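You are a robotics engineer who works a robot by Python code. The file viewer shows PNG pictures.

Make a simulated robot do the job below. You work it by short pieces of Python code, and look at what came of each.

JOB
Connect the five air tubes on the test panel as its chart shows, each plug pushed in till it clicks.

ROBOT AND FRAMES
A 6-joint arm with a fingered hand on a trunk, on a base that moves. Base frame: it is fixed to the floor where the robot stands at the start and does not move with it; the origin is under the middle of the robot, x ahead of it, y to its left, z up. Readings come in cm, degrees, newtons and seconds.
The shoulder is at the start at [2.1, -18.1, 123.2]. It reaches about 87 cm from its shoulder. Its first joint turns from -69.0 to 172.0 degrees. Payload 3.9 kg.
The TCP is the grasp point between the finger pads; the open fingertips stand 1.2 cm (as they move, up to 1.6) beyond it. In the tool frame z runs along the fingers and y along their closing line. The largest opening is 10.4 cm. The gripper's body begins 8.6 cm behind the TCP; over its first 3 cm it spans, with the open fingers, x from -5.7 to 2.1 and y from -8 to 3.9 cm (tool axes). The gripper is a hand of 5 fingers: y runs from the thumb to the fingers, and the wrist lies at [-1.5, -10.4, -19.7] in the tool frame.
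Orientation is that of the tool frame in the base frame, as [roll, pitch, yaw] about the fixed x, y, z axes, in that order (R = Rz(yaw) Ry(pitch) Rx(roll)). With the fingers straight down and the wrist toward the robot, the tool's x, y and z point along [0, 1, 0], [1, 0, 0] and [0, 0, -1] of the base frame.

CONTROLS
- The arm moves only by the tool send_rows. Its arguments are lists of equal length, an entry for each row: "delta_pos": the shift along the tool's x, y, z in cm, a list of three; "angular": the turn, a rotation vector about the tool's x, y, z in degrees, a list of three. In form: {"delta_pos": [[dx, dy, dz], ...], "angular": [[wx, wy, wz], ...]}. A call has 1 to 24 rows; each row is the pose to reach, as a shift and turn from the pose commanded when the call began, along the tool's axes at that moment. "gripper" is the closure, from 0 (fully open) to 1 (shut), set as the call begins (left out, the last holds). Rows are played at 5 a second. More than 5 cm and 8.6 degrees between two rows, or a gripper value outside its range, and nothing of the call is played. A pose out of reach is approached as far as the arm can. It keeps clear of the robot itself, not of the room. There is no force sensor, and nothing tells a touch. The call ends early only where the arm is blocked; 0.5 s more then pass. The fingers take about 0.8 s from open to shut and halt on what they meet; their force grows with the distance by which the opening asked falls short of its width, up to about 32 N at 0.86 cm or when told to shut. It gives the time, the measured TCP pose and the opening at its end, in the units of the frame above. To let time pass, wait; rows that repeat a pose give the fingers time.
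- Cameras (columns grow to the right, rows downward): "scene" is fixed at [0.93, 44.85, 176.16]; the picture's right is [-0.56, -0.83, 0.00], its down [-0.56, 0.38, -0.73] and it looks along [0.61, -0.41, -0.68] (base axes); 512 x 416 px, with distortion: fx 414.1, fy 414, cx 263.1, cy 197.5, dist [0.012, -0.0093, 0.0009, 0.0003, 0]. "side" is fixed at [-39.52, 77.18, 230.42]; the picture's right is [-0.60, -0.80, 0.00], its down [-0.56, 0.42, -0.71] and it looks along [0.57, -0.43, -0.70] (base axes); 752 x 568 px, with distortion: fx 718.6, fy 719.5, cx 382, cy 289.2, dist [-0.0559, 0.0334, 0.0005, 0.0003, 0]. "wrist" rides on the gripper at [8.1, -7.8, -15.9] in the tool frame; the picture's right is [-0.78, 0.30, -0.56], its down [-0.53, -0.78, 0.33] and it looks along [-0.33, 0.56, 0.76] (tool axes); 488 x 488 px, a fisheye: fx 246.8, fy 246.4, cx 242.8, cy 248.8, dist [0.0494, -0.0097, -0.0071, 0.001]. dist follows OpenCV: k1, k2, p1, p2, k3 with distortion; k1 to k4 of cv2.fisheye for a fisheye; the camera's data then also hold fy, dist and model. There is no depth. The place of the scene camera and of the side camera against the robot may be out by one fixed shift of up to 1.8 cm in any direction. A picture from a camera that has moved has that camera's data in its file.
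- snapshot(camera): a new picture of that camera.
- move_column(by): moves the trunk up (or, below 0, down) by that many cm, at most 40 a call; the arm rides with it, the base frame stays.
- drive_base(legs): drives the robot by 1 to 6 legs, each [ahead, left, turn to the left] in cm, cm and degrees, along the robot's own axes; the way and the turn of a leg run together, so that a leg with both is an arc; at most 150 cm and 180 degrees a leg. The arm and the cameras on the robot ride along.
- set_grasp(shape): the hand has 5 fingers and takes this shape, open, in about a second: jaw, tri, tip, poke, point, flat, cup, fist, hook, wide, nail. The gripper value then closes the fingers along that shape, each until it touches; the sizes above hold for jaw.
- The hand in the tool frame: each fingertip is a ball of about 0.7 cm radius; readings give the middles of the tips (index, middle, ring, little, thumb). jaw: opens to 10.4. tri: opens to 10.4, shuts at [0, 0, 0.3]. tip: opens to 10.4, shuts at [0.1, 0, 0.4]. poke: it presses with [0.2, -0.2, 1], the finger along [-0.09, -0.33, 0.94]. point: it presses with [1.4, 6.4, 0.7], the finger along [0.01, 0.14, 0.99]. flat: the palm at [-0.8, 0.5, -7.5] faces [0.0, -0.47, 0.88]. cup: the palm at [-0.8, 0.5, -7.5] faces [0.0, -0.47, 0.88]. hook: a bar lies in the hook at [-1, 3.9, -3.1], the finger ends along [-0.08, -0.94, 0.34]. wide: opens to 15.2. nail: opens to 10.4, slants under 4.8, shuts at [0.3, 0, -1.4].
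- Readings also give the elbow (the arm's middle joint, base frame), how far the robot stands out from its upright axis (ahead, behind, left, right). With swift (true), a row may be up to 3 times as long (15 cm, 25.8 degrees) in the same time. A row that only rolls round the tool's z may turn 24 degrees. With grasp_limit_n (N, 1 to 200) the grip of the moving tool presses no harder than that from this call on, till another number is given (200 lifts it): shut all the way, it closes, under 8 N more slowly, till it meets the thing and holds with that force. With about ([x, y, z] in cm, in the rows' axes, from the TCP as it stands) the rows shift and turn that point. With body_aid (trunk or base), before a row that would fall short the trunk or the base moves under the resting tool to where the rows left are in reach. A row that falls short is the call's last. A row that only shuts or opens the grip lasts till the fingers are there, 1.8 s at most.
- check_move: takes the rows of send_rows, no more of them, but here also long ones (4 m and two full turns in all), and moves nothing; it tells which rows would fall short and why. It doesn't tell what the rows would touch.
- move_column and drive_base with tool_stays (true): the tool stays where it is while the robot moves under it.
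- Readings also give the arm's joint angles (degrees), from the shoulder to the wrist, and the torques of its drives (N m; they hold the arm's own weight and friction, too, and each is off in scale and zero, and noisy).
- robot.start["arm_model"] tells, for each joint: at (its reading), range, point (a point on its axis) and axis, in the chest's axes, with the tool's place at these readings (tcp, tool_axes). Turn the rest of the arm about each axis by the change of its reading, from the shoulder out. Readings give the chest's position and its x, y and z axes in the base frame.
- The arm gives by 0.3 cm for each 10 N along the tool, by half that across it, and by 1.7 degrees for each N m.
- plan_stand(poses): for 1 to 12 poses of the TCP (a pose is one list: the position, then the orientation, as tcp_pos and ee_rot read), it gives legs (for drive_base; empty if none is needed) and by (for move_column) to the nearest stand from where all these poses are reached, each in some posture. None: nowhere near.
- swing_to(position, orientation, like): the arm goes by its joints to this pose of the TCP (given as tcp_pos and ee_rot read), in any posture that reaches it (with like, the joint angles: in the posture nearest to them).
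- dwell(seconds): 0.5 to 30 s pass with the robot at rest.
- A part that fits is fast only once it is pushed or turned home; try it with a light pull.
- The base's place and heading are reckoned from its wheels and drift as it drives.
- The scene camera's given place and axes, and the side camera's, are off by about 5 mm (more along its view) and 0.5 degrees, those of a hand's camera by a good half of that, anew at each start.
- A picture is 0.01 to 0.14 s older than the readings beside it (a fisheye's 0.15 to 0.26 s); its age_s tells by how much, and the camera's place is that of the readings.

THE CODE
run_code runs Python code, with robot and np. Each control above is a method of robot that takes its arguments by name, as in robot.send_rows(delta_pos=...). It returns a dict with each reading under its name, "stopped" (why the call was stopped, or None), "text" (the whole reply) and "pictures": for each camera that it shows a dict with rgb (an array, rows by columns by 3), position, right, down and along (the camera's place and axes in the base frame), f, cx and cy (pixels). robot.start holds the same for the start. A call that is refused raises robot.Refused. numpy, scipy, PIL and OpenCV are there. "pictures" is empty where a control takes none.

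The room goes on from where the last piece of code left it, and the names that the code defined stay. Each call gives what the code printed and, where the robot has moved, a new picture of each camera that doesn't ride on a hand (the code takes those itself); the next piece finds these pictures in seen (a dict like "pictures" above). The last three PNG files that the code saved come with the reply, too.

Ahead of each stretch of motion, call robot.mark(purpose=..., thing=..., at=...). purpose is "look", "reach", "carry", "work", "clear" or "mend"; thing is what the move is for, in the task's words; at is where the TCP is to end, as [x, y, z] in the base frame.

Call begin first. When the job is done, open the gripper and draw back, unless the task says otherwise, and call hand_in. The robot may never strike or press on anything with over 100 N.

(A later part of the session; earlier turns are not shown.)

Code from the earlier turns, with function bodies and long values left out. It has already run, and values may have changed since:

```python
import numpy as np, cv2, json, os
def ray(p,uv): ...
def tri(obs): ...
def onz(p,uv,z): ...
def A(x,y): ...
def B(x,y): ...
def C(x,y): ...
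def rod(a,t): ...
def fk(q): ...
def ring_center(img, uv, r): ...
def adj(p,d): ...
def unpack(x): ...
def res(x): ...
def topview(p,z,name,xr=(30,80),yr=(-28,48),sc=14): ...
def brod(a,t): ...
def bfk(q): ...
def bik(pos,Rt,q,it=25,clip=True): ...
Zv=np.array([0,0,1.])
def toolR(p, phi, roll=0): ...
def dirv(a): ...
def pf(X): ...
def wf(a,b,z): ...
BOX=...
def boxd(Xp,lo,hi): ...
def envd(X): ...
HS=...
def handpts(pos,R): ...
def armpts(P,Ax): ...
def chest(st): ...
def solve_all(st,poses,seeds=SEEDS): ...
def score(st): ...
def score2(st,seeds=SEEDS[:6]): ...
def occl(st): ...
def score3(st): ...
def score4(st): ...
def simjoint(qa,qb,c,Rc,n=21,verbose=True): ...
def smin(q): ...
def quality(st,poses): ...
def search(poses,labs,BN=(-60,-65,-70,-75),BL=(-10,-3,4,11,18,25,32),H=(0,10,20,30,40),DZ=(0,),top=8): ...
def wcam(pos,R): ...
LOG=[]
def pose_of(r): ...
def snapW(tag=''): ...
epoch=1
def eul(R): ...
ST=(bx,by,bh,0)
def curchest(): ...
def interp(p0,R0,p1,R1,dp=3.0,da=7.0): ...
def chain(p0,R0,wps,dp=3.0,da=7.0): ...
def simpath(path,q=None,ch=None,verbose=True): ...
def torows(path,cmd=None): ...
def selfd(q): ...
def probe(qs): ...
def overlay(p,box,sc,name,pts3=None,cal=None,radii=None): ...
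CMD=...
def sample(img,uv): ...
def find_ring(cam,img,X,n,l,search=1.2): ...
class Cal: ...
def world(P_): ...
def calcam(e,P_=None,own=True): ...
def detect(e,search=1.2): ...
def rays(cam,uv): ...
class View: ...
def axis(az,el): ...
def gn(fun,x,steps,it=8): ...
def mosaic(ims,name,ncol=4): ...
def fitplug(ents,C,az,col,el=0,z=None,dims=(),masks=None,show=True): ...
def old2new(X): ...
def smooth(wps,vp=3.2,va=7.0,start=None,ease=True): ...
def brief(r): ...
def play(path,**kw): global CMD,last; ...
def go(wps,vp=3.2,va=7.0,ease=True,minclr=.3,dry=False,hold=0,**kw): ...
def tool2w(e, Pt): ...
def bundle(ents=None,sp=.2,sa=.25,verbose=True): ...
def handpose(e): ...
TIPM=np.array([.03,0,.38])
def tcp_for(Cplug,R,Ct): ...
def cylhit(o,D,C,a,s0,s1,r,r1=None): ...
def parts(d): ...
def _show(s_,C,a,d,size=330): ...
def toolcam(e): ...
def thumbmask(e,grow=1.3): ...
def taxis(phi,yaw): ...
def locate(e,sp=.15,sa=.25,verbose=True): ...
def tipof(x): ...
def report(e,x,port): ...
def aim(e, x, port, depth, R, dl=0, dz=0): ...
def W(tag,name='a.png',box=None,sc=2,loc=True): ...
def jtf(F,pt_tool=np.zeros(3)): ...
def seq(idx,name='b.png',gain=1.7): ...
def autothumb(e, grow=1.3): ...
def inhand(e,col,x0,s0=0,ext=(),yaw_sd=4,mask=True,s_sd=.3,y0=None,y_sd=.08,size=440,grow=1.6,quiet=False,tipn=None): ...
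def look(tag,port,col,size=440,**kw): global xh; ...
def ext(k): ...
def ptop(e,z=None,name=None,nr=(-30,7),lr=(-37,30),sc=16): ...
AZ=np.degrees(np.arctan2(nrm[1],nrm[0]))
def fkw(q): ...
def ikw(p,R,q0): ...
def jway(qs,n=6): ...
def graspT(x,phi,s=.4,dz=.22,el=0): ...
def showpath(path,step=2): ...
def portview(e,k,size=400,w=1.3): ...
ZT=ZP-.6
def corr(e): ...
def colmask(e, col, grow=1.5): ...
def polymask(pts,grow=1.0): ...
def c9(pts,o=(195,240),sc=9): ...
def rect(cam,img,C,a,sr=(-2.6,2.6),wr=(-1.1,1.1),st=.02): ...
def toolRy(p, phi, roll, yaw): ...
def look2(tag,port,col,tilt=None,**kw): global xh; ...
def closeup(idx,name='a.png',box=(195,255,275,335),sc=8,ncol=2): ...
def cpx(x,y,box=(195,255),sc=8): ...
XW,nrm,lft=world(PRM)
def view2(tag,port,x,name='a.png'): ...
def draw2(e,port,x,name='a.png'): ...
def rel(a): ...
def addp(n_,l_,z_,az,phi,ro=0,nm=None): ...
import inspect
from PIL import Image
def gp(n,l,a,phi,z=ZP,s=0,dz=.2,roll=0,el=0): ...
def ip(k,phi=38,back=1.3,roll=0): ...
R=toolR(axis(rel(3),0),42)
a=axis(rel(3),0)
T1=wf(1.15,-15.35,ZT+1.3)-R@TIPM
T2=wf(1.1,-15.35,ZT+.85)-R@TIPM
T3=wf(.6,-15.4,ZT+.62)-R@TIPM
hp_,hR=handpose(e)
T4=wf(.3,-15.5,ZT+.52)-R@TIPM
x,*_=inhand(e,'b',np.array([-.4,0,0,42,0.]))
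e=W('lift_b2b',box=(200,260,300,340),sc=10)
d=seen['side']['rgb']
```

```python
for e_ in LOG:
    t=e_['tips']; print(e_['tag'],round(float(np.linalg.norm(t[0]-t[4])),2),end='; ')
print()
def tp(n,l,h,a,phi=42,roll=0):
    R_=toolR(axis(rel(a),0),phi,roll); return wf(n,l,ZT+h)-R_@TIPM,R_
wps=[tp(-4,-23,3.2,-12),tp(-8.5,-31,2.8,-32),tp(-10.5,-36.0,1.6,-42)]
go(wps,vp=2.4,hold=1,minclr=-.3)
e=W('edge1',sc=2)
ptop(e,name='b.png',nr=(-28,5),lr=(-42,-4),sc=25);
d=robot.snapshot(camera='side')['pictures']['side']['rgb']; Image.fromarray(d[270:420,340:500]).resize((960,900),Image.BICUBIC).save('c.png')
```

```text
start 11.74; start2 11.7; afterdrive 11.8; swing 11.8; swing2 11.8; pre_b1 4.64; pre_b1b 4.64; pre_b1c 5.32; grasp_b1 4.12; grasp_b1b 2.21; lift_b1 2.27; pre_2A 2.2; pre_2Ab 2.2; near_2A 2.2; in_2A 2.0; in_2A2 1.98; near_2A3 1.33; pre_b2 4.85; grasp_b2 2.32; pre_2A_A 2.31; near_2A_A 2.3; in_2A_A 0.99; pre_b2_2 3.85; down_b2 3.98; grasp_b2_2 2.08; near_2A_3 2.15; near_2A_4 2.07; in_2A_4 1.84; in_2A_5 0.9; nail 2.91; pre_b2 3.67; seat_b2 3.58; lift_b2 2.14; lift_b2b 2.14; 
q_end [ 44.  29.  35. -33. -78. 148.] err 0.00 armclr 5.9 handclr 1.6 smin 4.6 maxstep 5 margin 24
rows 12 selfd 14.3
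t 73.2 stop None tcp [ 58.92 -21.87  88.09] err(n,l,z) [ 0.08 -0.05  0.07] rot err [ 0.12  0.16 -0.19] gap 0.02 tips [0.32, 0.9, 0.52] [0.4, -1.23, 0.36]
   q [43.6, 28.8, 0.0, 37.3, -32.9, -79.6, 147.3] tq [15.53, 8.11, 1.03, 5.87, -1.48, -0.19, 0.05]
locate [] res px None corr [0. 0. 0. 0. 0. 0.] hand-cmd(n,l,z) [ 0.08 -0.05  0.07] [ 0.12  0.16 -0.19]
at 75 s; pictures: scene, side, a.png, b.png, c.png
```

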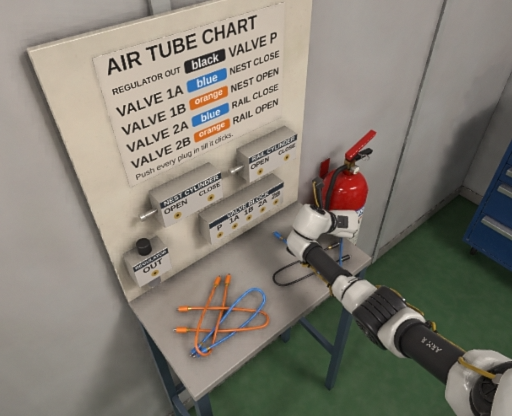

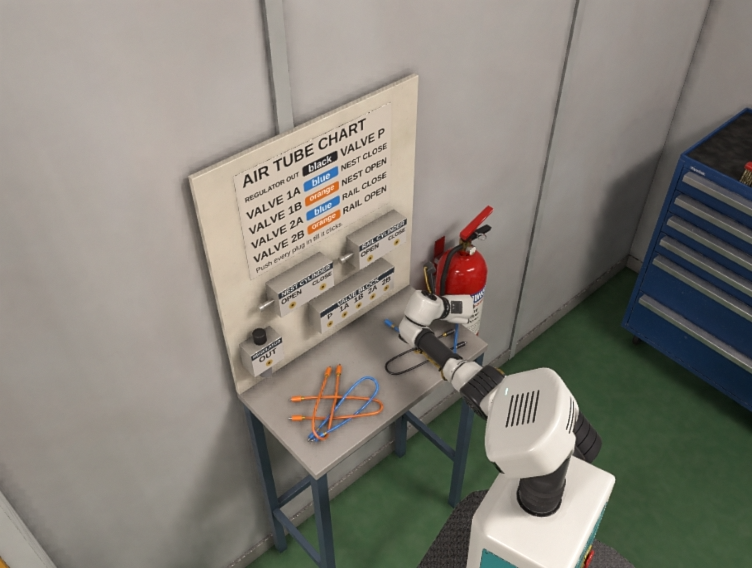

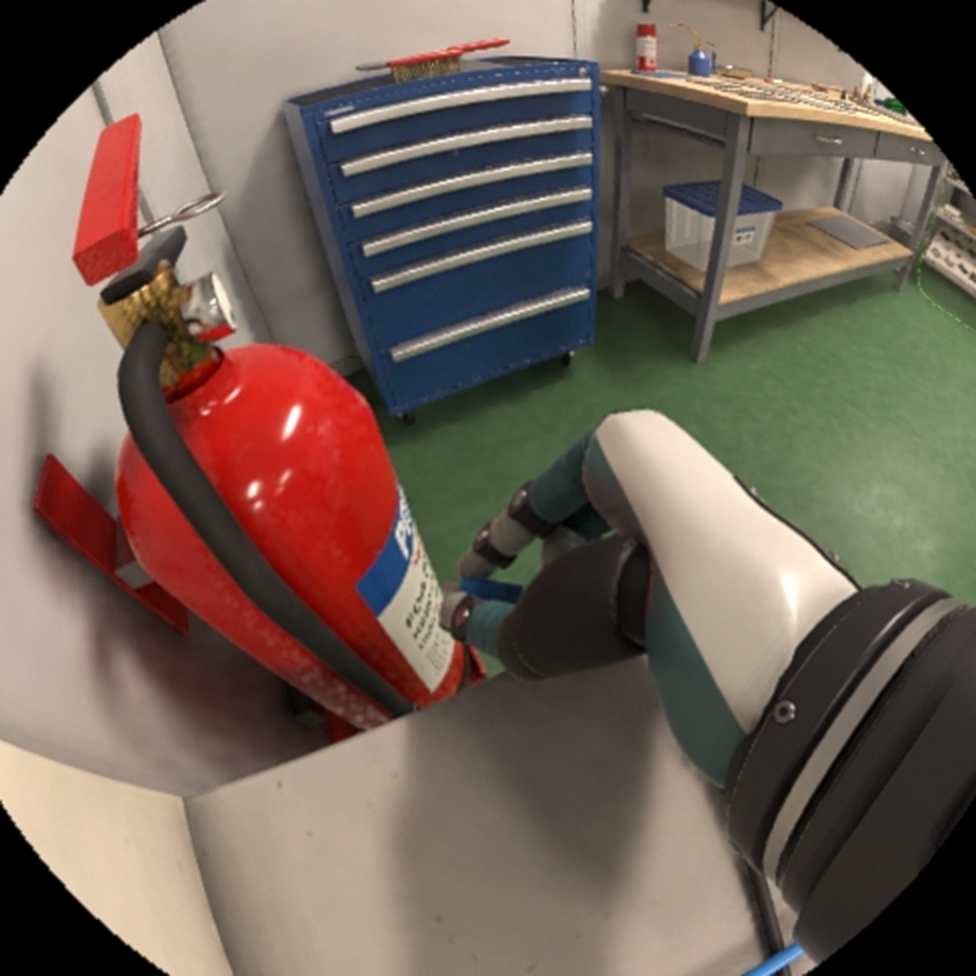

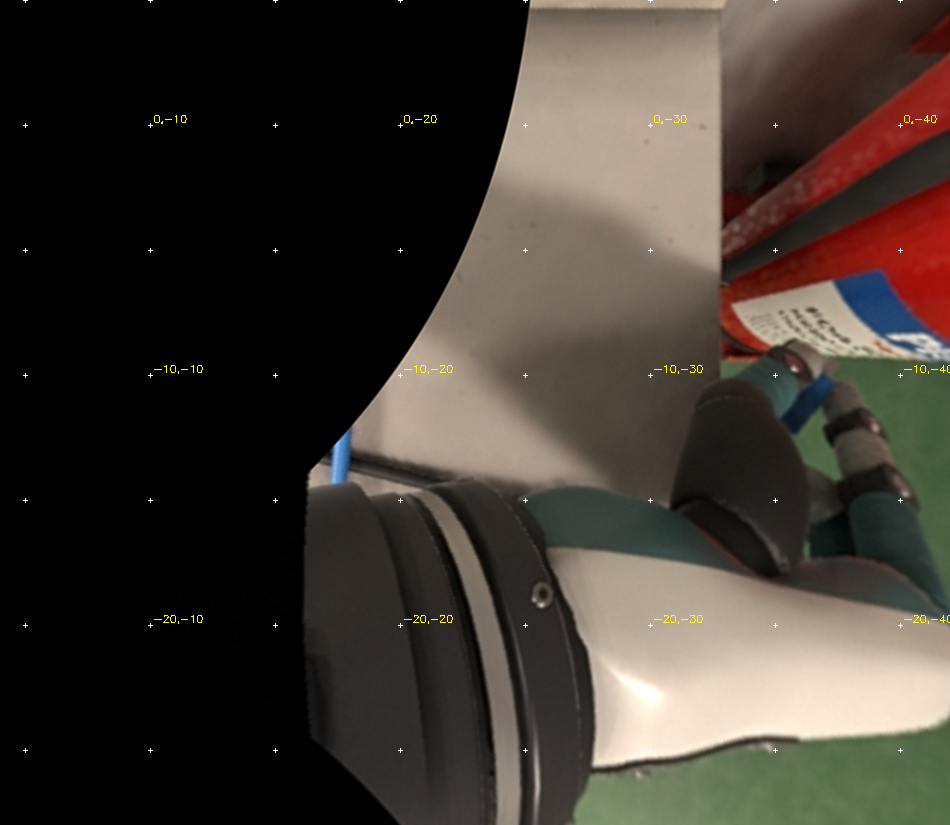

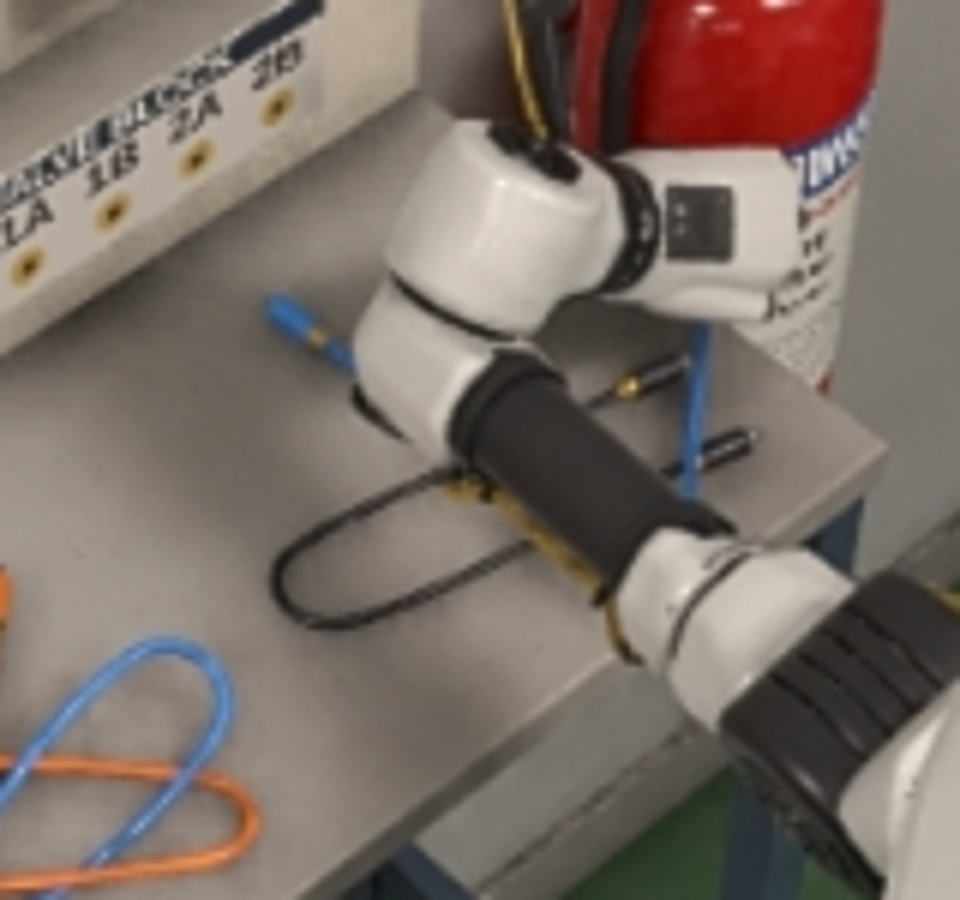

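```python
go([tp(-10.4,-36.1,.9,-42)],vp=1.0,minclr=-.3,ease=False)
play([CMD]*2,gripper=.68)
e=W('rel1',name=None)
go([tp(-10.9,-35.6,3.6,-42,phi=38)],vp=2.0,minclr=-.3)
last=robot.set_grasp(shape='tri'); brief(last); print(last['fingertips'])
e=W('edge2',box=(130,190,330,390),sc=4)
ptop(e,name='b.png',nr=(-20,-2),lr=(-44,-26),sc=45);
d=robot.snapshot(camera='side')['pictures']['side']['rgb']; Image.fromarray(d[270:420,340:500]).resize((960,900),Image.BICUBIC).save('c.png')
```

```text
q_end [ 45.  29.  34. -34. -77. 149.] err 0.00 armclr 5.2 handclr 1.2 smin 4.4 maxstep 3 margin 23
rows 1 selfd 16.0
t 77.1 stop None tcp [ 58.86 -22.06  87.28] err(n,l,z) [-0.1  -0.13 -0.04] rot err [ 0.12  0.16 -0.19] gap 0.0 tips [0.53, -1.62, -0.46] [-0.42, 0.99, -0.65]
   q [44.3, 28.5, 0.0, 35.0, -33.5, -78.1, 148.3] tq [15.43, 8.03, 1.07, 6.82, -1.43, -0.25, 0.07]
t 78.3 stop None tcp [ 58.88 -22.01  87.3 ] err(n,l,z) [-0.08 -0.08 -0.02] rot err [ 0.12  0.16 -0.09] gap 3.28 tips [0.07, 2.21, 0.39] [-0.06, -2.48, 0.29]
   q [44.3, 28.5, 0.0, 35.0, -33.5, -78.1, 148.3] tq [15.21, 8.6, 0.93, 6.33, -1.42, -0.19, 0.11]
locate [] res px None corr [0. 0. 0. 0. 0. 0.] hand-cmd(n,l,z) [-0.08 -0.08 -0.02] [ 0.12  0.16 -0.09]
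q_end [ 45.  30.  41. -30. -84. 141.] err 0.00 armclr 5.7 handclr 1.5 smin 4.6 maxstep 3 margin 24
rows 4 selfd 15.7
t 79.4 stop None tcp [ 58.49 -21.48  90.01] err(n,l,z) [ 0.07 -0.   -0.02] rot err [-0.13  0.09 -0.01] gap 3.36 tips [0.07, 2.21, 0.39] [-0.06, -2.48, 0.29]
   q [44.3, 29.7, 0.0, 41.8, -29.7, -85.2, 141.1] tq [15.75, 8.52, 0.43, 5.97, -1.51, -0.03, 0.12]
t 80.3 stop None tcp [ 58.51 -21.49  90.01] err(n,l,z) [ 0.09 -0.01 -0.02] rot err [-0.19  0.14 -0.17] gap 10.13 tips [0.8, 5.81, 0.27] [-0.01, -5.91, 0.17]
   q [44.3, 29.7, 0.0, 41.7, -29.8, -85.1, 141.1] tq [15.1, 8.32, 0.76, 6.53, -1.47, -0.16, 0.07]
[[0.8, 5.81, 0.27], [-0.94, 5.52, 0.48], [-2.53, -0.7, -5.49], [-3.59, -0.84, -6.17], [-0.01, -5.91, 0.17]]
locate [] res px None corr [0. 0. 0. 0. 0. 0.] hand-cmd(n,l,z) [ 0.09 -0.01 -0.02] [-0.19  0.14 -0.17]
at 80 s; pictures: scene, side, a.png, b.png, c.png
```

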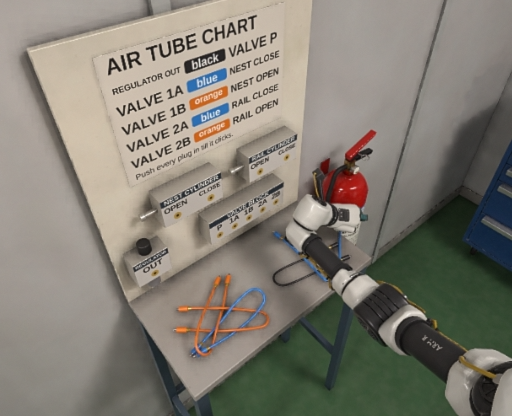

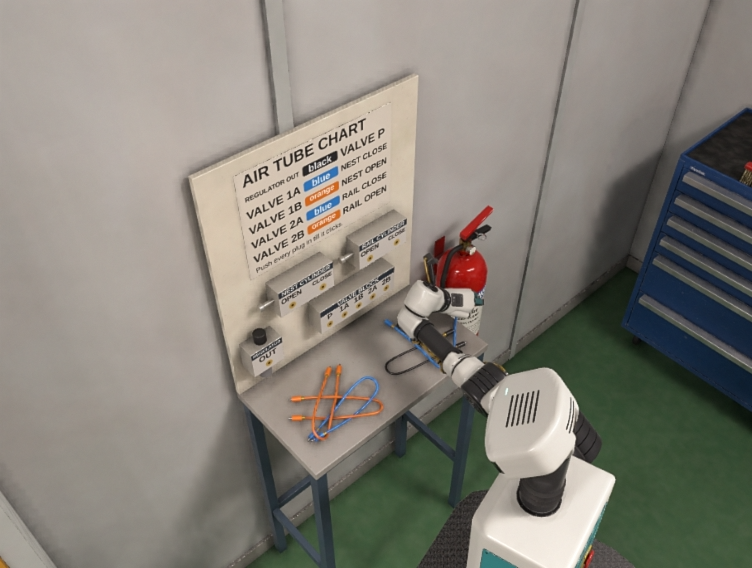

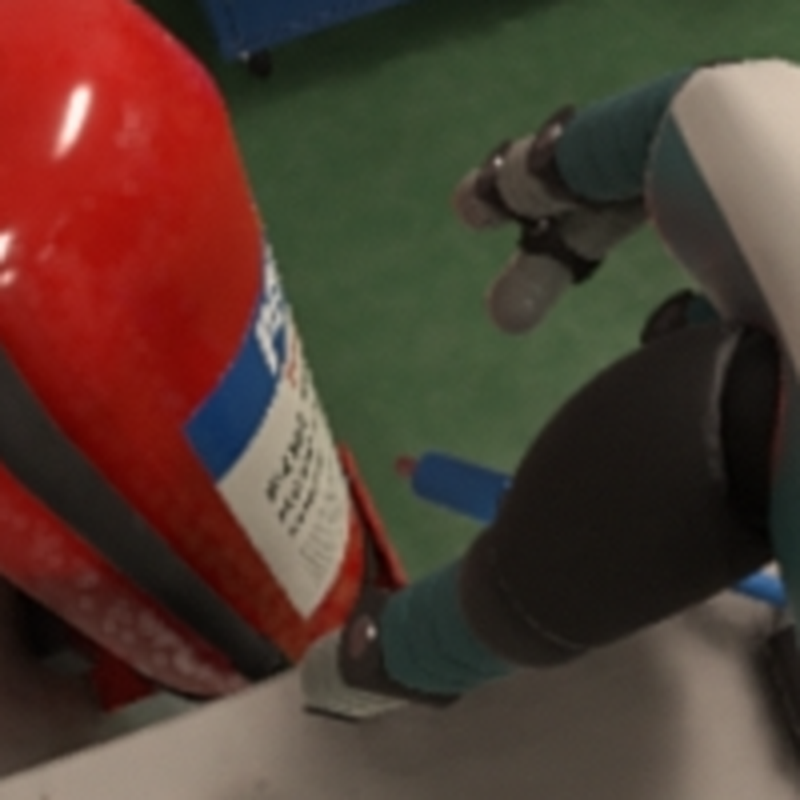

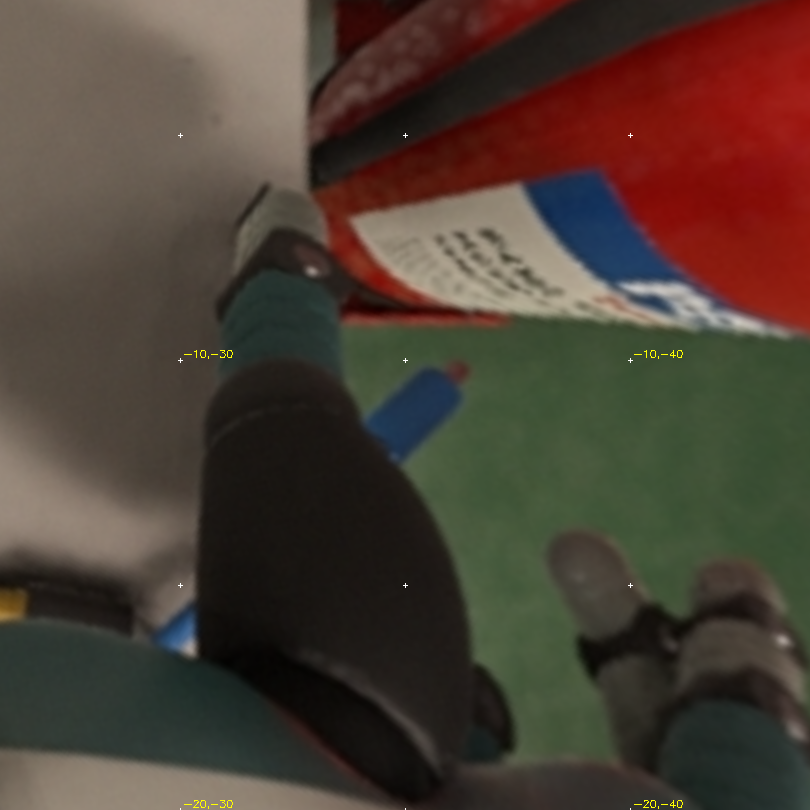

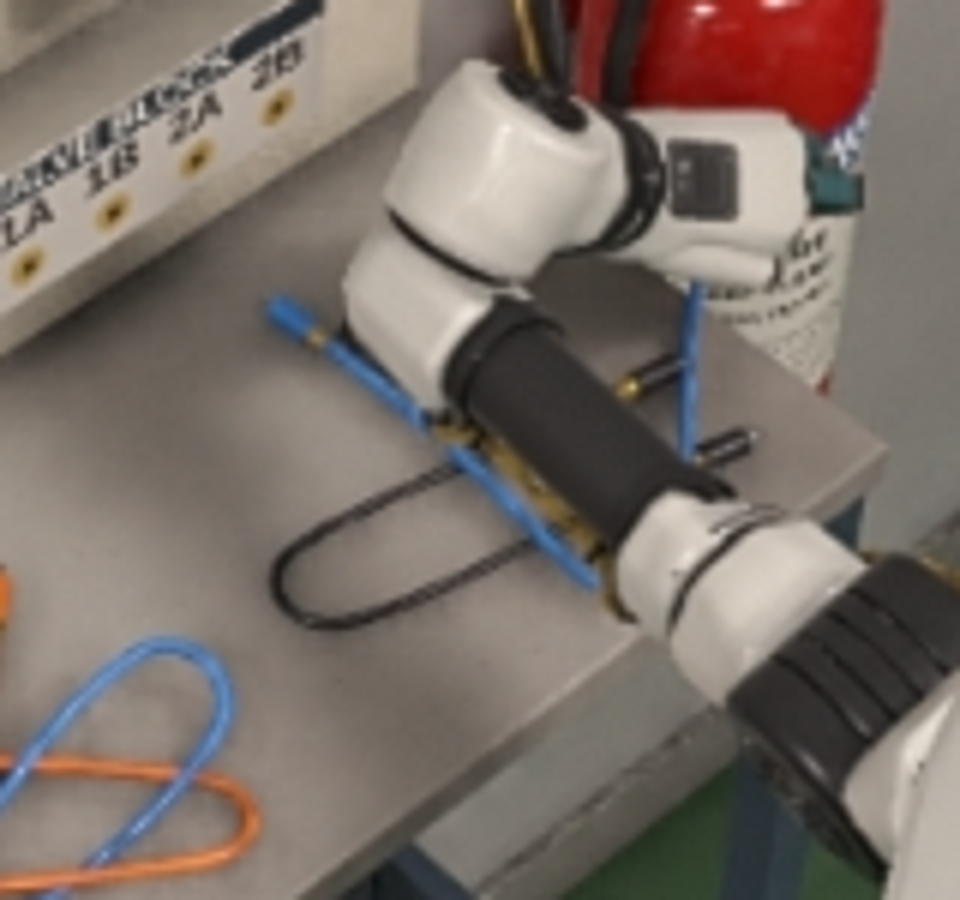

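```python
e1=LOG[-2]; e2=LOG[-1]
im=np.hstack([cv2.resize(x_['rgb'][260:350,200:300],None,fx=7,fy=7,interpolation=cv2.INTER_CUBIC) for x_ in (e1,e2)]); Image.fromarray(im).save('a.png')
```

```text
at 80 s; pictures: a.png
```

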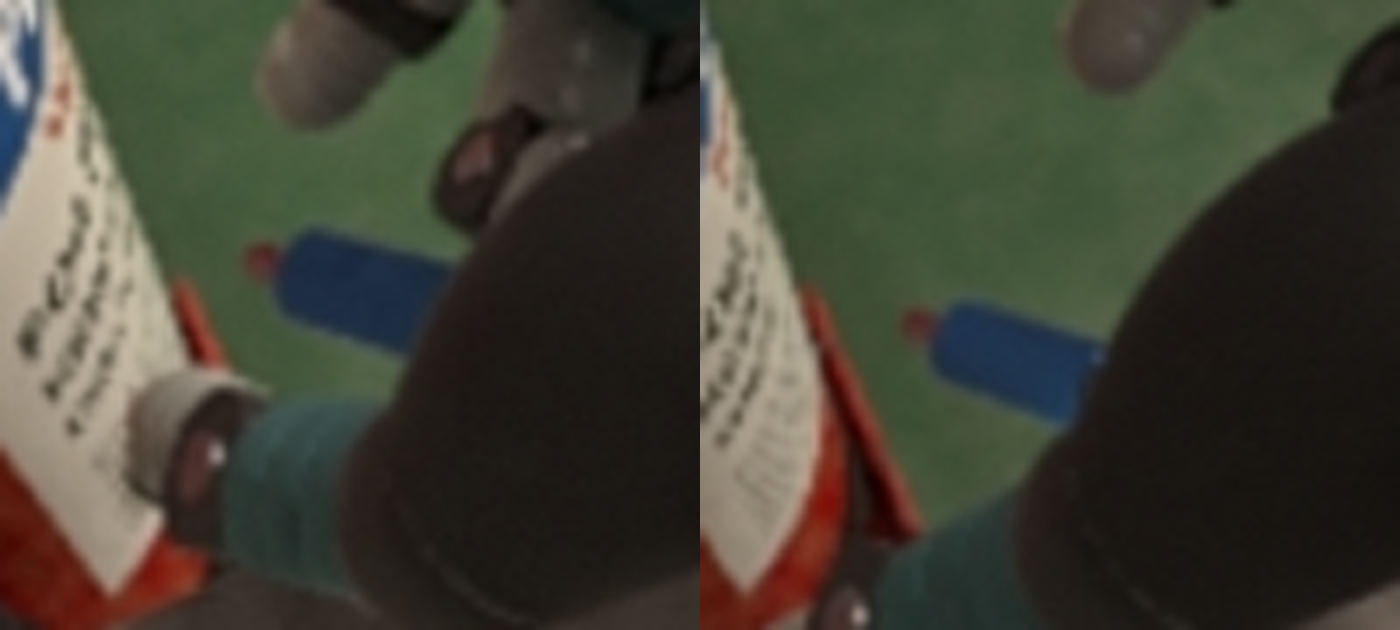

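```python
m1=polymask([(200+x/7,260+y/7) for x,y in [(480,235),(440,290),(405,365),(390,410),(340,480),(340,630),(700,630),(700,90),(560,150)]],1.0)
m2=polymask([(200+(x-700)/7,260+y/7) for x,y in [(1330,120),(1200,200),(1120,310),(1085,400),(1060,440),(1020,520),(1020,630),(1400,630),(1400,110)]],1.0)
for z0,el0 in [(ZT+.3,-10),(ZT-.6,-20)]:
    x,sd,ims=fitplug([e1,e2],wf(-11.3,-35.4,z0),rel(-46),'b',el=el0,masks={'rel1':m1,'edge2':m2})
    print(pf(x[:3])-[0,0,ZT],x[3]-AZ,x[4],sd)
mosaic(ims,'a.png')
```

```text
[-11.26 -34.96   1.01] -58.143719672754905 -26.479384453999934 [0.01 0.01 0.03 0.26 0.37]
[-11.35 -35.29   0.27] -56.802007639848064 -24.057250854828773 [0.01 0.02 0.03 0.26 0.42]
at 80 s; pictures: a.png
```

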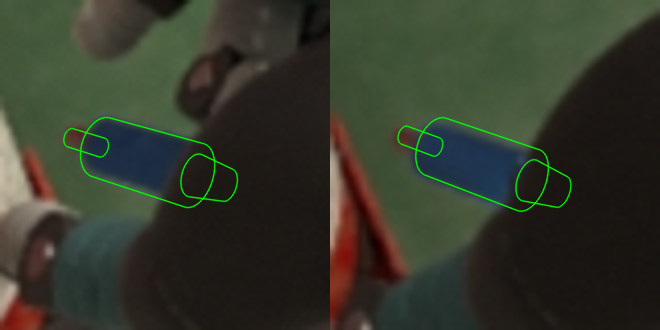

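```python
def tg(C,az,el,phi,M=np.array([0,0,.35]),roll=0):
    R_=toolR(axis(rel(az),el),phi,roll); return np.array(C)-R_@M,R_
for az in (-45,-50,-57):
    P_=tg(wf(-11.4,-35.5,ZT-.5),az,-22,33); print(az); go([tg(wf(-11.4,-35.5,ZT+2.2),az,-22,33),P_],dry=True)
```

```text
-45
q_end [ 70.  29.   1. -25. -82. 124.] err 51.87 armclr 5.7 handclr 0.5 smin 0.7 maxstep 34 margin -1
rows 7 selfd 14.8
-50
q_end [ 70.  28.   1. -24. -84. 127.] err 9.93 armclr 3.6 handclr 0.7 smin 0.5 maxstep 16 margin -1
rows 7 selfd 15.0
-57
q_end [  52.   29.   35.  -13. -105.  125.] err 24.21 armclr 5.9 handclr 0.9 smin 0.4 maxstep 43 margin -1
rows 8 selfd 14.9
at 80 s; pictures: none, as the robot has not moved
```

```python
poses=[];labs=[]
for az,el in ((-45,-15),(-55,-25),(-50,-30)):
    poses.append(tg(wf(-11.4,-35.5,ZT-.5),az,el,33)); labs.append(f'e{az},{el}')
poses.append(gp(-3,-16.5,-10,40)); labs.append('b1')
for k in ['RC','RO','2A','2B']:
    for ph in (33,55): poses.append(ip(k,ph));labs.append(k+str(ph))
out=search(poses,labs,BN=(-62,-66,-70,-74),BL=(-2,4,10,16,22),H=(0,10,20,30),DZ=(0,),top=12)
```

```text
11.6 -50.0 (-74, 4, 20, 0) [0, 0] ['e-55,-25:-50', 'e-50,-30:-50']
11.6 -50.0 (-70, 10, 10, 0) [0, 0] ['e-55,-25:-50', 'e-50,-30:-50']
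11.5 -50.0 (-66, 22, 10, 0) [1, 3] ['e-55,-25:-50', 'e-50,-30:-50']
11.5 -50.0 (-66, 16, 10, 0) [0, 2] ['e-55,-25:-50', 'e-50,-30:-50']
11.4 -50.0 (-62, 22, 0, 0) [6, 5] ['e-55,-25:-50', 'e-50,-30:-50']
11.4 -50.0 (-70, 16, 20, 0) [0, 1] ['e-55,-25:-50', 'e-50,-30:-50']
11.2 -50.0 (-74, 10, 20, 0) [0, 0] ['e-55,-25:-50', 'e-50,-30:-50']
11.2 -50.0 (-70, 10, 20, 0) [0, 0] ['e-55,-25:1', 'e-50,-30:-50']
11.2 -1.8 (-66, 10, 10, 0) [0, 1] ['e-55,-25:-1', 'e-50,-30:-2']
11.1 -0.1 (-70, 4, 20, 0) [0, 0] ['e-45,-15:5', 'e-55,-25:1', 'e-50,-30:-0']
11.1 -50.0 (-74, -2, 20, 0) [0, 0] ['e-55,-25:-50', 'e-50,-30:-50']
10.9 -50.0 (-74, 16, 30, 0) [0, 0] ['e-55,-25:-50', 'e-50,-30:-50']
at 80 s; pictures: none, as the robot has not moved
```

```python
out=search(poses,labs,BN=(-62,-66,-70,-74),BL=(-2,4,10,16,22),H=(0,10,20),DZ=(6,11),top=10)
sc,q=quality(out[0][7],poses); print(np.round(q),np.round(sc))
```

```text
12.0 3.3 (-70, -2, 20, 6) [0, 0] ['e-55,-25:4', 'e-50,-30:3']
11.7 -50.0 (-66, 16, 20, 11) [1, 2] ['e-55,-25:-50', 'e-50,-30:-50']
11.7 -1.0 (-62, 16, 20, 11) [4, 4] ['e-55,-25:1', 'e-50,-30:-1']
11.6 -50.0 (-70, 10, 20, 6) [0, 0] ['e-55,-25:-50', 'e-50,-30:-50']
11.4 -50.0 (-62, 22, 20, 11) [21, 8] ['e-55,-25:-50', 'e-50,-30:-50']
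11.3 -50.0 (-70, 4, 20, 6) [0, 0] ['e-55,-25:-50', 'e-50,-30:-50']
11.3 -50.0 (-66, 22, 20, 6) [5, 4] ['e-55,-25:-50', 'e-50,-30:-50']
11.2 -50.0 (-62, 22, 10, 6) [16, 7] ['e-55,-25:-50', 'e-50,-30:-50']
11.2 -50.0 (-66, 16, 10, 6) [1, 3] ['e-55,-25:-50', 'e-50,-30:-50']
11.2 -50.0 (-66, 16, 20, 6) [1, 3] ['e-55,-25:-50', 'e-50,-30:-50']
[[  41.   12.    0.   47.  -27. -105.  143.]
 [  56.   14.    0.   22.  -18. -104.  148.]
 [  58.   15.    0.   19.  -17. -102.  141.]
 [  35.   -7.    0.   50.  -59.  -76.  143.]
 [  49.    2.    0.   79.  -43.  -99.   97.]
 [  36.    0.    0.   90.  -48.  -81.  112.]
 [  52.  -10.    0.   71.  -53.  -98.  103.]
 [  39.  -12.    0.   83.  -62.  -80.  116.]
 [  41.   -8.    0.   64.  -52.  -86.  116.]
 [  29.   -9.    0.   71.  -64.  -68.  135.]
 [  39.   -3.    0.   69.  -46.  -85.  112.]
 [  27.   -3.    0.   75.  -58.  -67.  132.]] [10.  4.  3. 16. 16. 23. 13. 11. 15. 14. 20. 13.]
at 80 s; pictures: none, as the robot has not moved
```

```python
poses=[];labs=[]
for roll in (15,30,45,60):
  for az,el in ((-45,-15),(-55,-25),(-50,-30)):
    poses.append(tg(wf(-11.4,-35.5,ZT-.5),az,el,33,roll=roll)); labs.append(f'r{roll},{az},{el}')
for roll in (0,15,30,45):
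  for k in ['RC','2A']:
    poses.append(ip(k,35,roll=roll));labs.append(k+str(roll))
sc,q=quality(ST,poses)
for l_,s_,q_ in zip(labs,sc,q): print(l_,round(s_),np.round(q_))
```

```text
r15,-45,-15 -50 [ 54.  34.   0.  29.  -6. -87. 130.]
r15,-55,-25 -50 [  53.   33.    0.   35.    0. -103.  128.]
r15,-50,-30 -50 [ 72.  33.   0.   3.  -9. -89. 120.]
r30,-45,-15 8 [ 55.  39.   0.  28.   8. -82. 134.]
r30,-55,-25 -50 [ 53.  38.   0.  35.  14. -99. 135.]
r30,-50,-30 -50 [ 74.  36.   0.   1.   2. -86. 123.]
r45,-45,-15 14 [ 42.  46.   0.  45.  31. -83. 141.]
r45,-55,-25 -50 [ 58.  42.   0.  24.  24. -87. 141.]
r45,-50,-30 -50 [ 71.  41.   0.   5.  17. -86. 127.]
r60,-45,-15 16 [ 30.  53.   0.  53.  53. -75. 148.]
r60,-55,-25 9 [ 44.  49.   0.  38.  47. -81. 151.]
r60,-50,-30 -50 [ 79.  44.   0.   1.  26. -75. 125.]
RC0 26 [ 59.  27.   0.  65. -20. -89.  92.]
2A0 34 [ 45.  17.   0.  65. -28. -81. 105.]
RC15 21 [ 63.  31.   0.  63.  -5. -94.  95.]
2A15 29 [ 46.  22.   0.  68. -10. -86. 107.]
RC30 19 [ 66.  36.   0.  58.  11. -96.  99.]
2A30 27 [ 47.  28.   0.  69.   9. -88. 111.]
RC45 18 [ 70.  40.   0.  52.  25. -97. 102.]
2A45 27 [ 47.  33.   0.  67.  27. -88. 114.]
at 80 s; pictures: none, as the robot has not moved
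```

```python
poses=[];labs=[]
for az,el in ((-48,-20),(-55,-25),(-52,-32)):
    poses.append(tg(wf(-11.4,-35.5,ZT-.5),az,el,25,roll=45)); labs.append(f'e{az},{el}')
poses.append(gp(-3,-16.5,-10,40)); labs.append('b1')
for k in ['RC','RO','2A','2B']:
    for ph in (25,38): poses.append(ip(k,ph));labs.append(k+str(ph))
out=search(poses,labs,BN=(-62,-66,-70,-74),BL=(-2,4,10,16,22),H=(0,10,20,30),DZ=(0,),top=10)
sc,q=quality(out[0][7],poses); print(np.round(q),np.round(sc))
```

```text
14.1 8.6 (-70, 10, 10, 0) [0, 0] []
13.9 10.1 (-74, 4, 20, 0) [0, 0] []
13.5 7.1 (-66, 16, 10, 0) [0, 2] ['e-52,-32:7']
13.2 -50.0 (-74, 10, 20, 0) [0, 0] ['e-52,-32:-50']
13.0 7.1 (-70, 10, 20, 0) [0, 0] ['RO25:7']
12.5 0.0 (-74, 4, 10, 0) [0, 0] ['e-52,-32:0']
12.4 3.0 (-74, -2, 20, 0) [0, 0] ['e-55,-25:3', 'e-52,-32:6']
12.4 5.5 (-66, 10, 10, 0) [0, 1] ['e-52,-32:5']
12.3 -50.0 (-62, 22, 0, 0) [6, 5] ['e-55,-25:6', 'e-52,-32:-50']
12.3 -50.0 (-70, 16, 20, 0) [0, 1] ['e-52,-32:-50']
[[  42.   32.    0.   60.   29. -101.  145.]
 [  46.   31.    0.   54.   30. -102.  150.]
 [  59.   31.    0.   32.   27. -101.  140.]
 [  37.   -5.    0.   58.  -53.  -74.  127.]
 [  65.    4.    0.   62.  -36.  -99.   85.]
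 [  56.    4.    0.   75.  -36.  -92.   91.]
 [  66.   -6.    0.   61.  -44. -101.   90.]
 [  57.   -7.    0.   73.  -47.  -93.   94.]
 [  52.   -5.    0.   60.  -43.  -89.   99.]
 [  43.   -6.    0.   70.  -46.  -80.  105.]
 [  51.    0.    0.   61.  -39.  -88.   96.]
 [  43.   -0.    0.   72.  -40.  -80.  103.]] [14. 13.  9. 18. 16. 23. 14. 16. 18. 17. 23. 23.]
at 80 s; pictures: none, as the robot has not moved
```

```python
def legto(st):
    x0,y0,h0=last['robot x, y, heading']; th=np.radians(st[2]-h0); d=rod(Zv,-np.radians(h0))[:2,:2]@(np.array(st[:2])-[x0,y0])
    V=np.eye(2) if abs(th)<1e-6 else np.array([[np.sin(th),-(1-np.cos(th))],[1-np.cos(th),np.sin(th)]])/th
    v=np.linalg.solve(V,d); return [float(v[0]),float(v[1]),float(st[2]-h0)]
stn=tuple(wf(-70,10,0)[:2])+(10,0); print(legto(stn)); print(quality(stn,[CMD]))
robot.mark(purpose='reach',thing='blue tube plug',at=[float(v) for v in wf(-11.4,-35.5,ZT-.3)])
last=robot.drive_base(legs=[legto(stn)],tool_stays=True); brief(last); print(last['text'])
epoch+=1; ST=tuple(last['robot x, y, heading'])+(0,)
```

```text
[3.391996345005149, -9.138189831204928, -10.100000000000001]
(array([20.97]), array([[ 40.51,  12.05,   0.  ,  57.24, -41.69, -94.03, 137.93]]))
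t 83.0 stop None tcp [ 58.3  -21.63  90.  ] err(n,l,z) [-0.13 -0.13 -0.03] rot err [ 0.17  0.37 -0.05] gap 10.38 tips [0.71, 5.93, 0.38] [-0.01, -5.91, 0.17]
   q [40.4, 11.3, 0.0, 58.0, -42.2, -94.9, 137.7] tq [16.98, 4.59, 0.8, 6.27, -1.34, 0.02, 0.14]
clock: 83.0
tcp_pos: [58.3, -21.63, 90.0]
ee_rot: [179.9, -37.6, -36.1]
finger_gap: 10.38
shape: tri
fingertips: [[0.71, 5.93, 0.38], [-0.85, 5.9, 0.43], [-2.53, -0.7, -5.49], [-3.59, -0.84, -6.17], [-0.01, -5.91, 0.17]]
joint angles: [40.4, 11.3, 0.0, 58.0, -42.2, -94.9, 137.7]
joint torques: [16.98, 4.59, 0.8, 6.27, -1.34, 0.02, 0.14]
elbow: [23.48, -2.87, 99.81]
trunk travel left (down, up): [-33.8, 11.9]
robot x, y, heading: [-5.16, 17.44, 9.8]
stands out: [61.2, 31.9, 28.4, 55.0]
chest position: [-6.55, 16.46, 123.42]
chest axes: [[0.9841, 0.1727, -0.0406], [-0.1728, 0.985, 0.0024], [0.0404, 0.0047, 0.9992]]
at 83 s; pictures: scene, side
```

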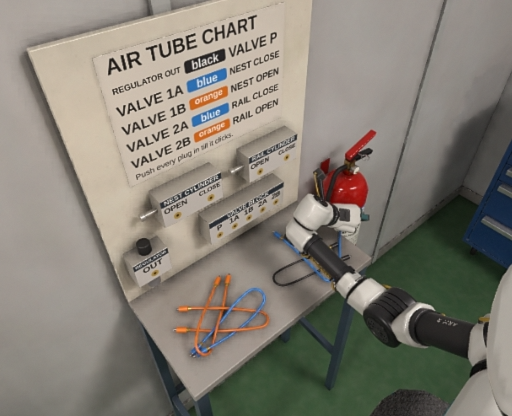

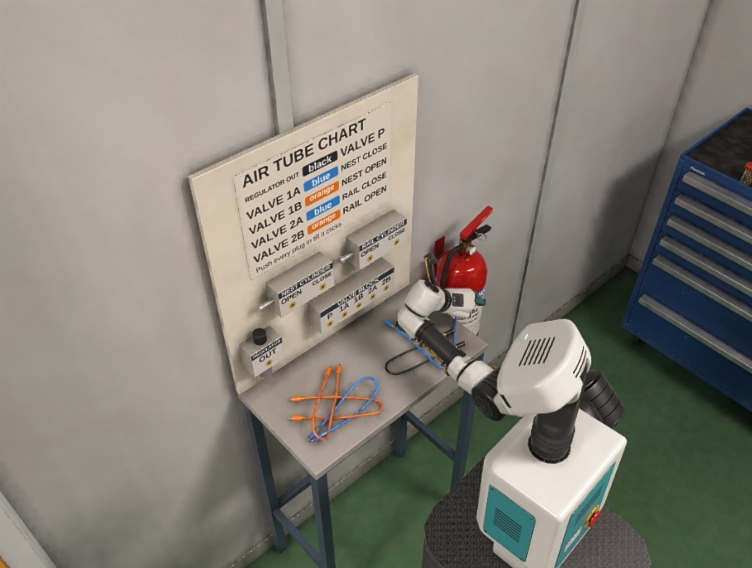

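```python
CMD=pose_of(last)
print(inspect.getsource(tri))
en=[e_ for e_ in LOG if e_['tag']=='nail'][0]; ee=[e_ for e_ in LOG if e_['tag']=='edge1'][0]
for nm,a_,b_ in [('ring',(600,178),(222,198)),('handle',(560,170),(184,235)),('lever',(570,105),(128,118))]:
    r_=tri([calcam(en),calcam(ee)],[np.array(a_)/2-.25,np.array(b_)/2-.25]); print(nm,r_ if not isinstance(r_,tuple) else (pf(r_[0]),r_[1:]), pf(r_) if not isinstance(r_,tuple) else '')
e3=W('edge3',box=(130,190,330,390),sc=4)
C0=wf(-11.4,-35.5,ZT-.3); Pg=tg(C0,-52,-22,25,roll=45); Ppre=(Pg[0]-2.8*Pg[1][:,2],Pg[1])
print(pf(Pg[0]+Pg[1]@HS[0,:3]))
go([Ppre,Pg],dry=True)
```

```text
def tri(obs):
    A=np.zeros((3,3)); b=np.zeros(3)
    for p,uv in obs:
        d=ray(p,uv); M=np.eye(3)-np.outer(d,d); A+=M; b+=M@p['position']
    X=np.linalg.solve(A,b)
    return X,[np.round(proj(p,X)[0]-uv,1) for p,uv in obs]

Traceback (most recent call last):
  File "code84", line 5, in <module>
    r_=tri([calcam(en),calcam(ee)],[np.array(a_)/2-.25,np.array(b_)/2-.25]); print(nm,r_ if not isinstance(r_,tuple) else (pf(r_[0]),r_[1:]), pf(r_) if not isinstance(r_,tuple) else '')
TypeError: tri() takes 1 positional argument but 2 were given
at 83 s; pictures: none, as the robot has not moved
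```

```python
for nm,a_,b_ in [('ring',(600,178),(222,198)),('handle',(560,170),(184,235)),('lever',(570,105),(128,118))]:
    X_,r_=tri([(calcam(en),np.array(a_)/2-.25),(calcam(ee),np.array(b_)/2-.25)]); print(nm,pf(X_),r_)
e3=W('edge3',box=(130,190,330,390),sc=4)
C0=wf(-11.4,-35.5,ZT-.3); Pg=tg(C0,-52,-22,25,roll=45); Ppre=(Pg[0]-2.8*Pg[1][:,2],Pg[1])
print(pf(Pg[0]+Pg[1]@HS[0,:3]))
go([Ppre,Pg],dry=True);
```

```text
ring [ -6.48 -51.33 100.88] [array([-0.3, -0. ]), array([ 0.6, -0.3])]
handle [ -0.5  -69.84  95.6 ] [array([ 1.6, -0.3]), array([-1.9,  1.8])]
lever [ -2.64 -56.89 106.17] [array([ 0.8, -0.1]), array([-1.1,  0.9])]
locate [] res px None corr [0. 0. 0. 0. 0. 0.] hand-cmd(n,l,z) [0. 0. 0.] [ 0. -0.  0.]
[-12.52 -46.38 103.59]
q_end [  44.   31.   59.   29. -102.  149.] err 0.00 armclr 4.2 handclr -0.3 smin 5.7 maxstep 9 margin 8
rows 12 selfd 15.6
at 83 s; pictures: a.png
```

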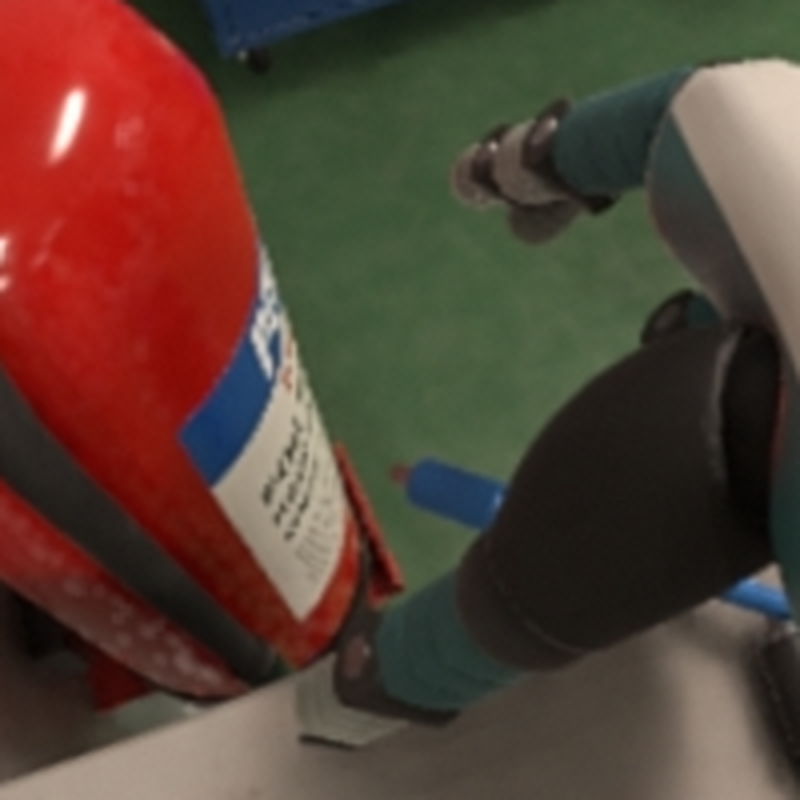

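```python
go([Ppre],hold=2,gripper=.66,minclr=-.3); print(last['fingertips'])
e4=W('edge4',box=(170,220,330,380),sc=6)
def hclr(P_):
    hp,hr=handpts(P_[0][None],P_[1][None]); Xp=pf(hp[0]); 
    for k,b in BOX.items():
        d=boxd(Xp,*b)-hr
        if d.min()<1.5: print(k,d.argmin(),round(d.min(),2),Xp[d.argmin()])
hclr(Pg)
```

```text
q_end [  40.   34.   67.   33. -106.  152.] err 0.00 armclr 6.8 handclr 0.5 smin 6.1 maxstep 9 margin 8
rows 13 selfd 15.6
t 85.6 stop None tcp [ 56.2  -22.84  88.33] err(n,l,z) [-0.15 -0.18  0.11] rot err [-0.01 -0.16  0.03] gap 3.53 tips [0.71, 2.47, 0.3] [-0.02, -2.54, 0.25]
   q [39.6, 34.6, 0.0, 68.6, 33.8, -106.8, 152.5] tq [15.01, 8.88, 0.95, 6.08, -0.82, -0.1, 0.04]
[[0.71, 2.47, 0.3], [-0.91, 2.48, 0.34], [-2.53, -0.7, -5.49], [-3.73, -0.85, -6.19], [-0.02, -2.54, 0.25]]
locate [] res px None corr [0. 0. 0. 0. 0. 0.] hand-cmd(n,l,z) [-0.15 -0.18  0.11] [-0.01 -0.16  0.03]
ext 13 -0.35 [-12.86 -36.71  93.3 ]
at 86 s; pictures: scene, side, a.png
```

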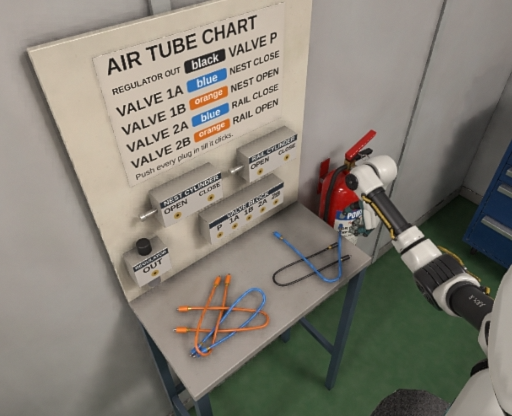

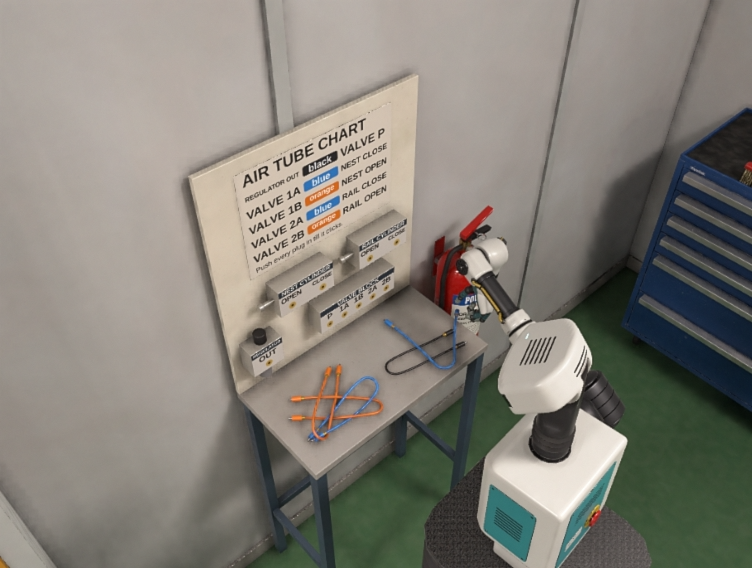

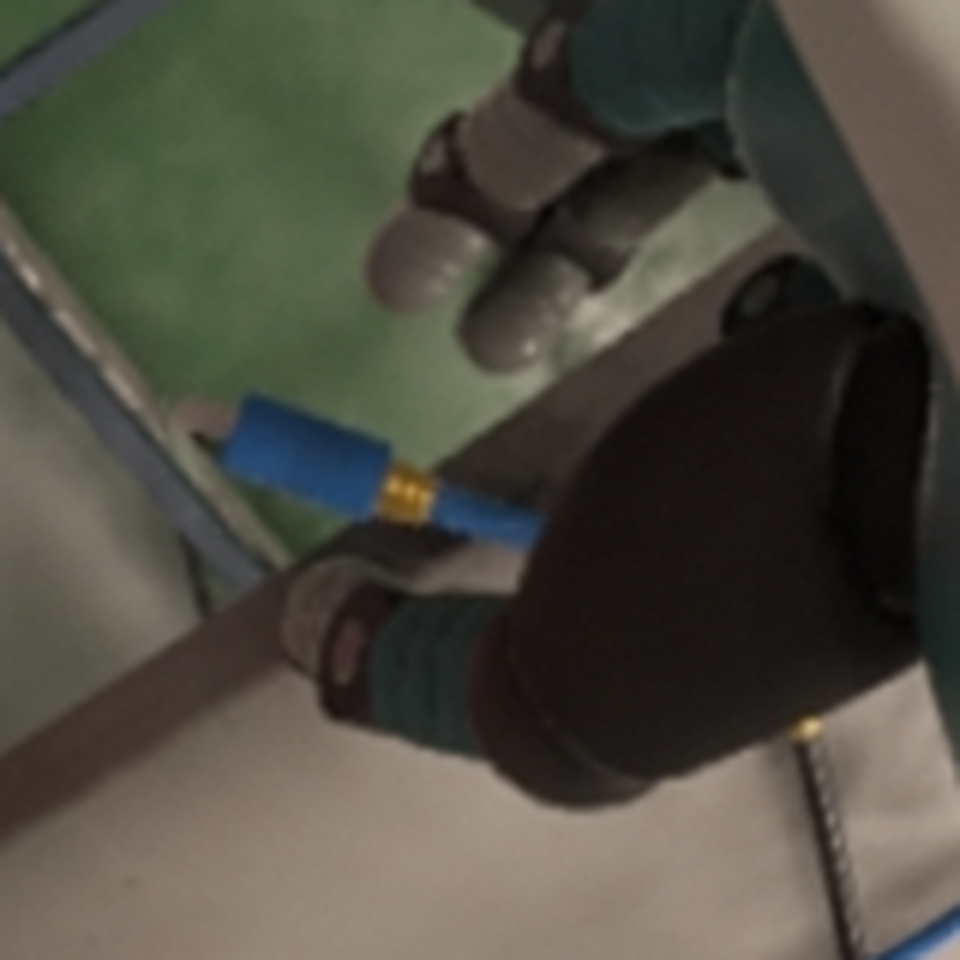

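```python
x,sd,ims=fitplug([e3,e4],wf(-11.5,-35.5,ZT-.3),rel(-50),'b',el=-22,masks={'edge3':m2})
x,sd,ims=fitplug([e3,e4],x[:3],x[3],'b',el=x[4],masks={'edge3':m2})
print(pf(x[:3])-[0,0,ZT],x[3]-AZ,x[4],sd); mosaic(ims,'a.png'); xb2=x
hp_,hR=handpose(e4); print('tool',hR.T@(x[:3]-hp_),hR.T@axis(x[3],x[4]))
```

```text
[-11.58 -35.66  -1.02] -52.50230752961834 -18.246518076020703 [0.   0.   0.01 0.13 0.25]
tool [-0.12  0.64  3.75] [ 0.93 -0.04  0.38]
at 86 s; pictures: a.png
```

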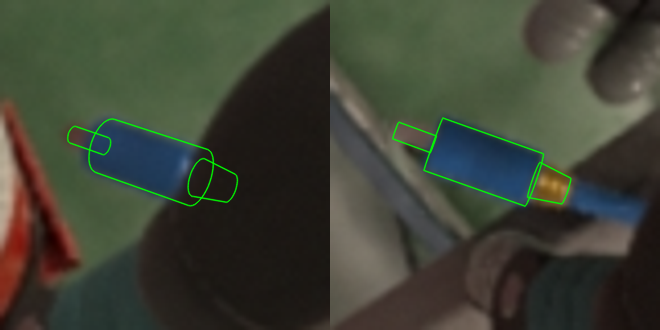

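```python
MT=np.array([-.1,0,.32])
def tripod(x,e,phi=25,roll=45,s=.55,du=0):
    a_=axis(x[3],x[4]); R_=toolR(a_,phi,roll); up=R_@np.array([np.sin(np.radians(phi)),0,-np.cos(np.radians(phi))])
    hp_,hR=handpose(e); dR=hR@e['cmd'][1].T
    return x[:3]-s*a_+du*up-R_@MT-(hp_-e['cmd'][0]),dR.T@R_
Pg=tripod(xb2,e4); hclr(Pg)
go([Pg],vp=1.5,hold=2,minclr=-1)
e5=W('edge5',box=(170,220,330,380),sc=6)
hp_,hR=handpose(e5); print('tool',hR.T@(xb2[:3]-hp_),hR.T@axis(xb2[3],xb2[4]))
```

```text
table 10 1.32 [-16.48 -33.93  87.73]
ext 13 0.75 [-13.55 -35.85  92.57]
q_end [  39.   30.   66.   27. -100.  152.] err 0.00 armclr 4.4 handclr 0.6 smin 6.2 maxstep 2 margin 9
rows 7 selfd 16.1
t 87.1 stop None tcp [ 57.49 -21.46  85.4 ] err(n,l,z) [ 0.01 -0.18 -0.  ] rot err [ 0.18 -0.08  0.23] gap 3.53 tips [0.71, 2.47, 0.3] [-0.02, -2.54, 0.25]
   q [38.2, 30.8, 0.0, 67.1, 27.9, -101.0, 152.4] tq [14.64, 8.11, 0.99, 6.55, -0.8, -0.13, 0.1]
locate [] res px None corr [0. 0. 0. 0. 0. 0.] hand-cmd(n,l,z) [ 0.01 -0.18 -0.  ] [ 0.18 -0.08  0.23]
tool [0.34 0.04 0.37] [0.91 0.   0.42]
at 87 s; pictures: scene, side, a.png
```

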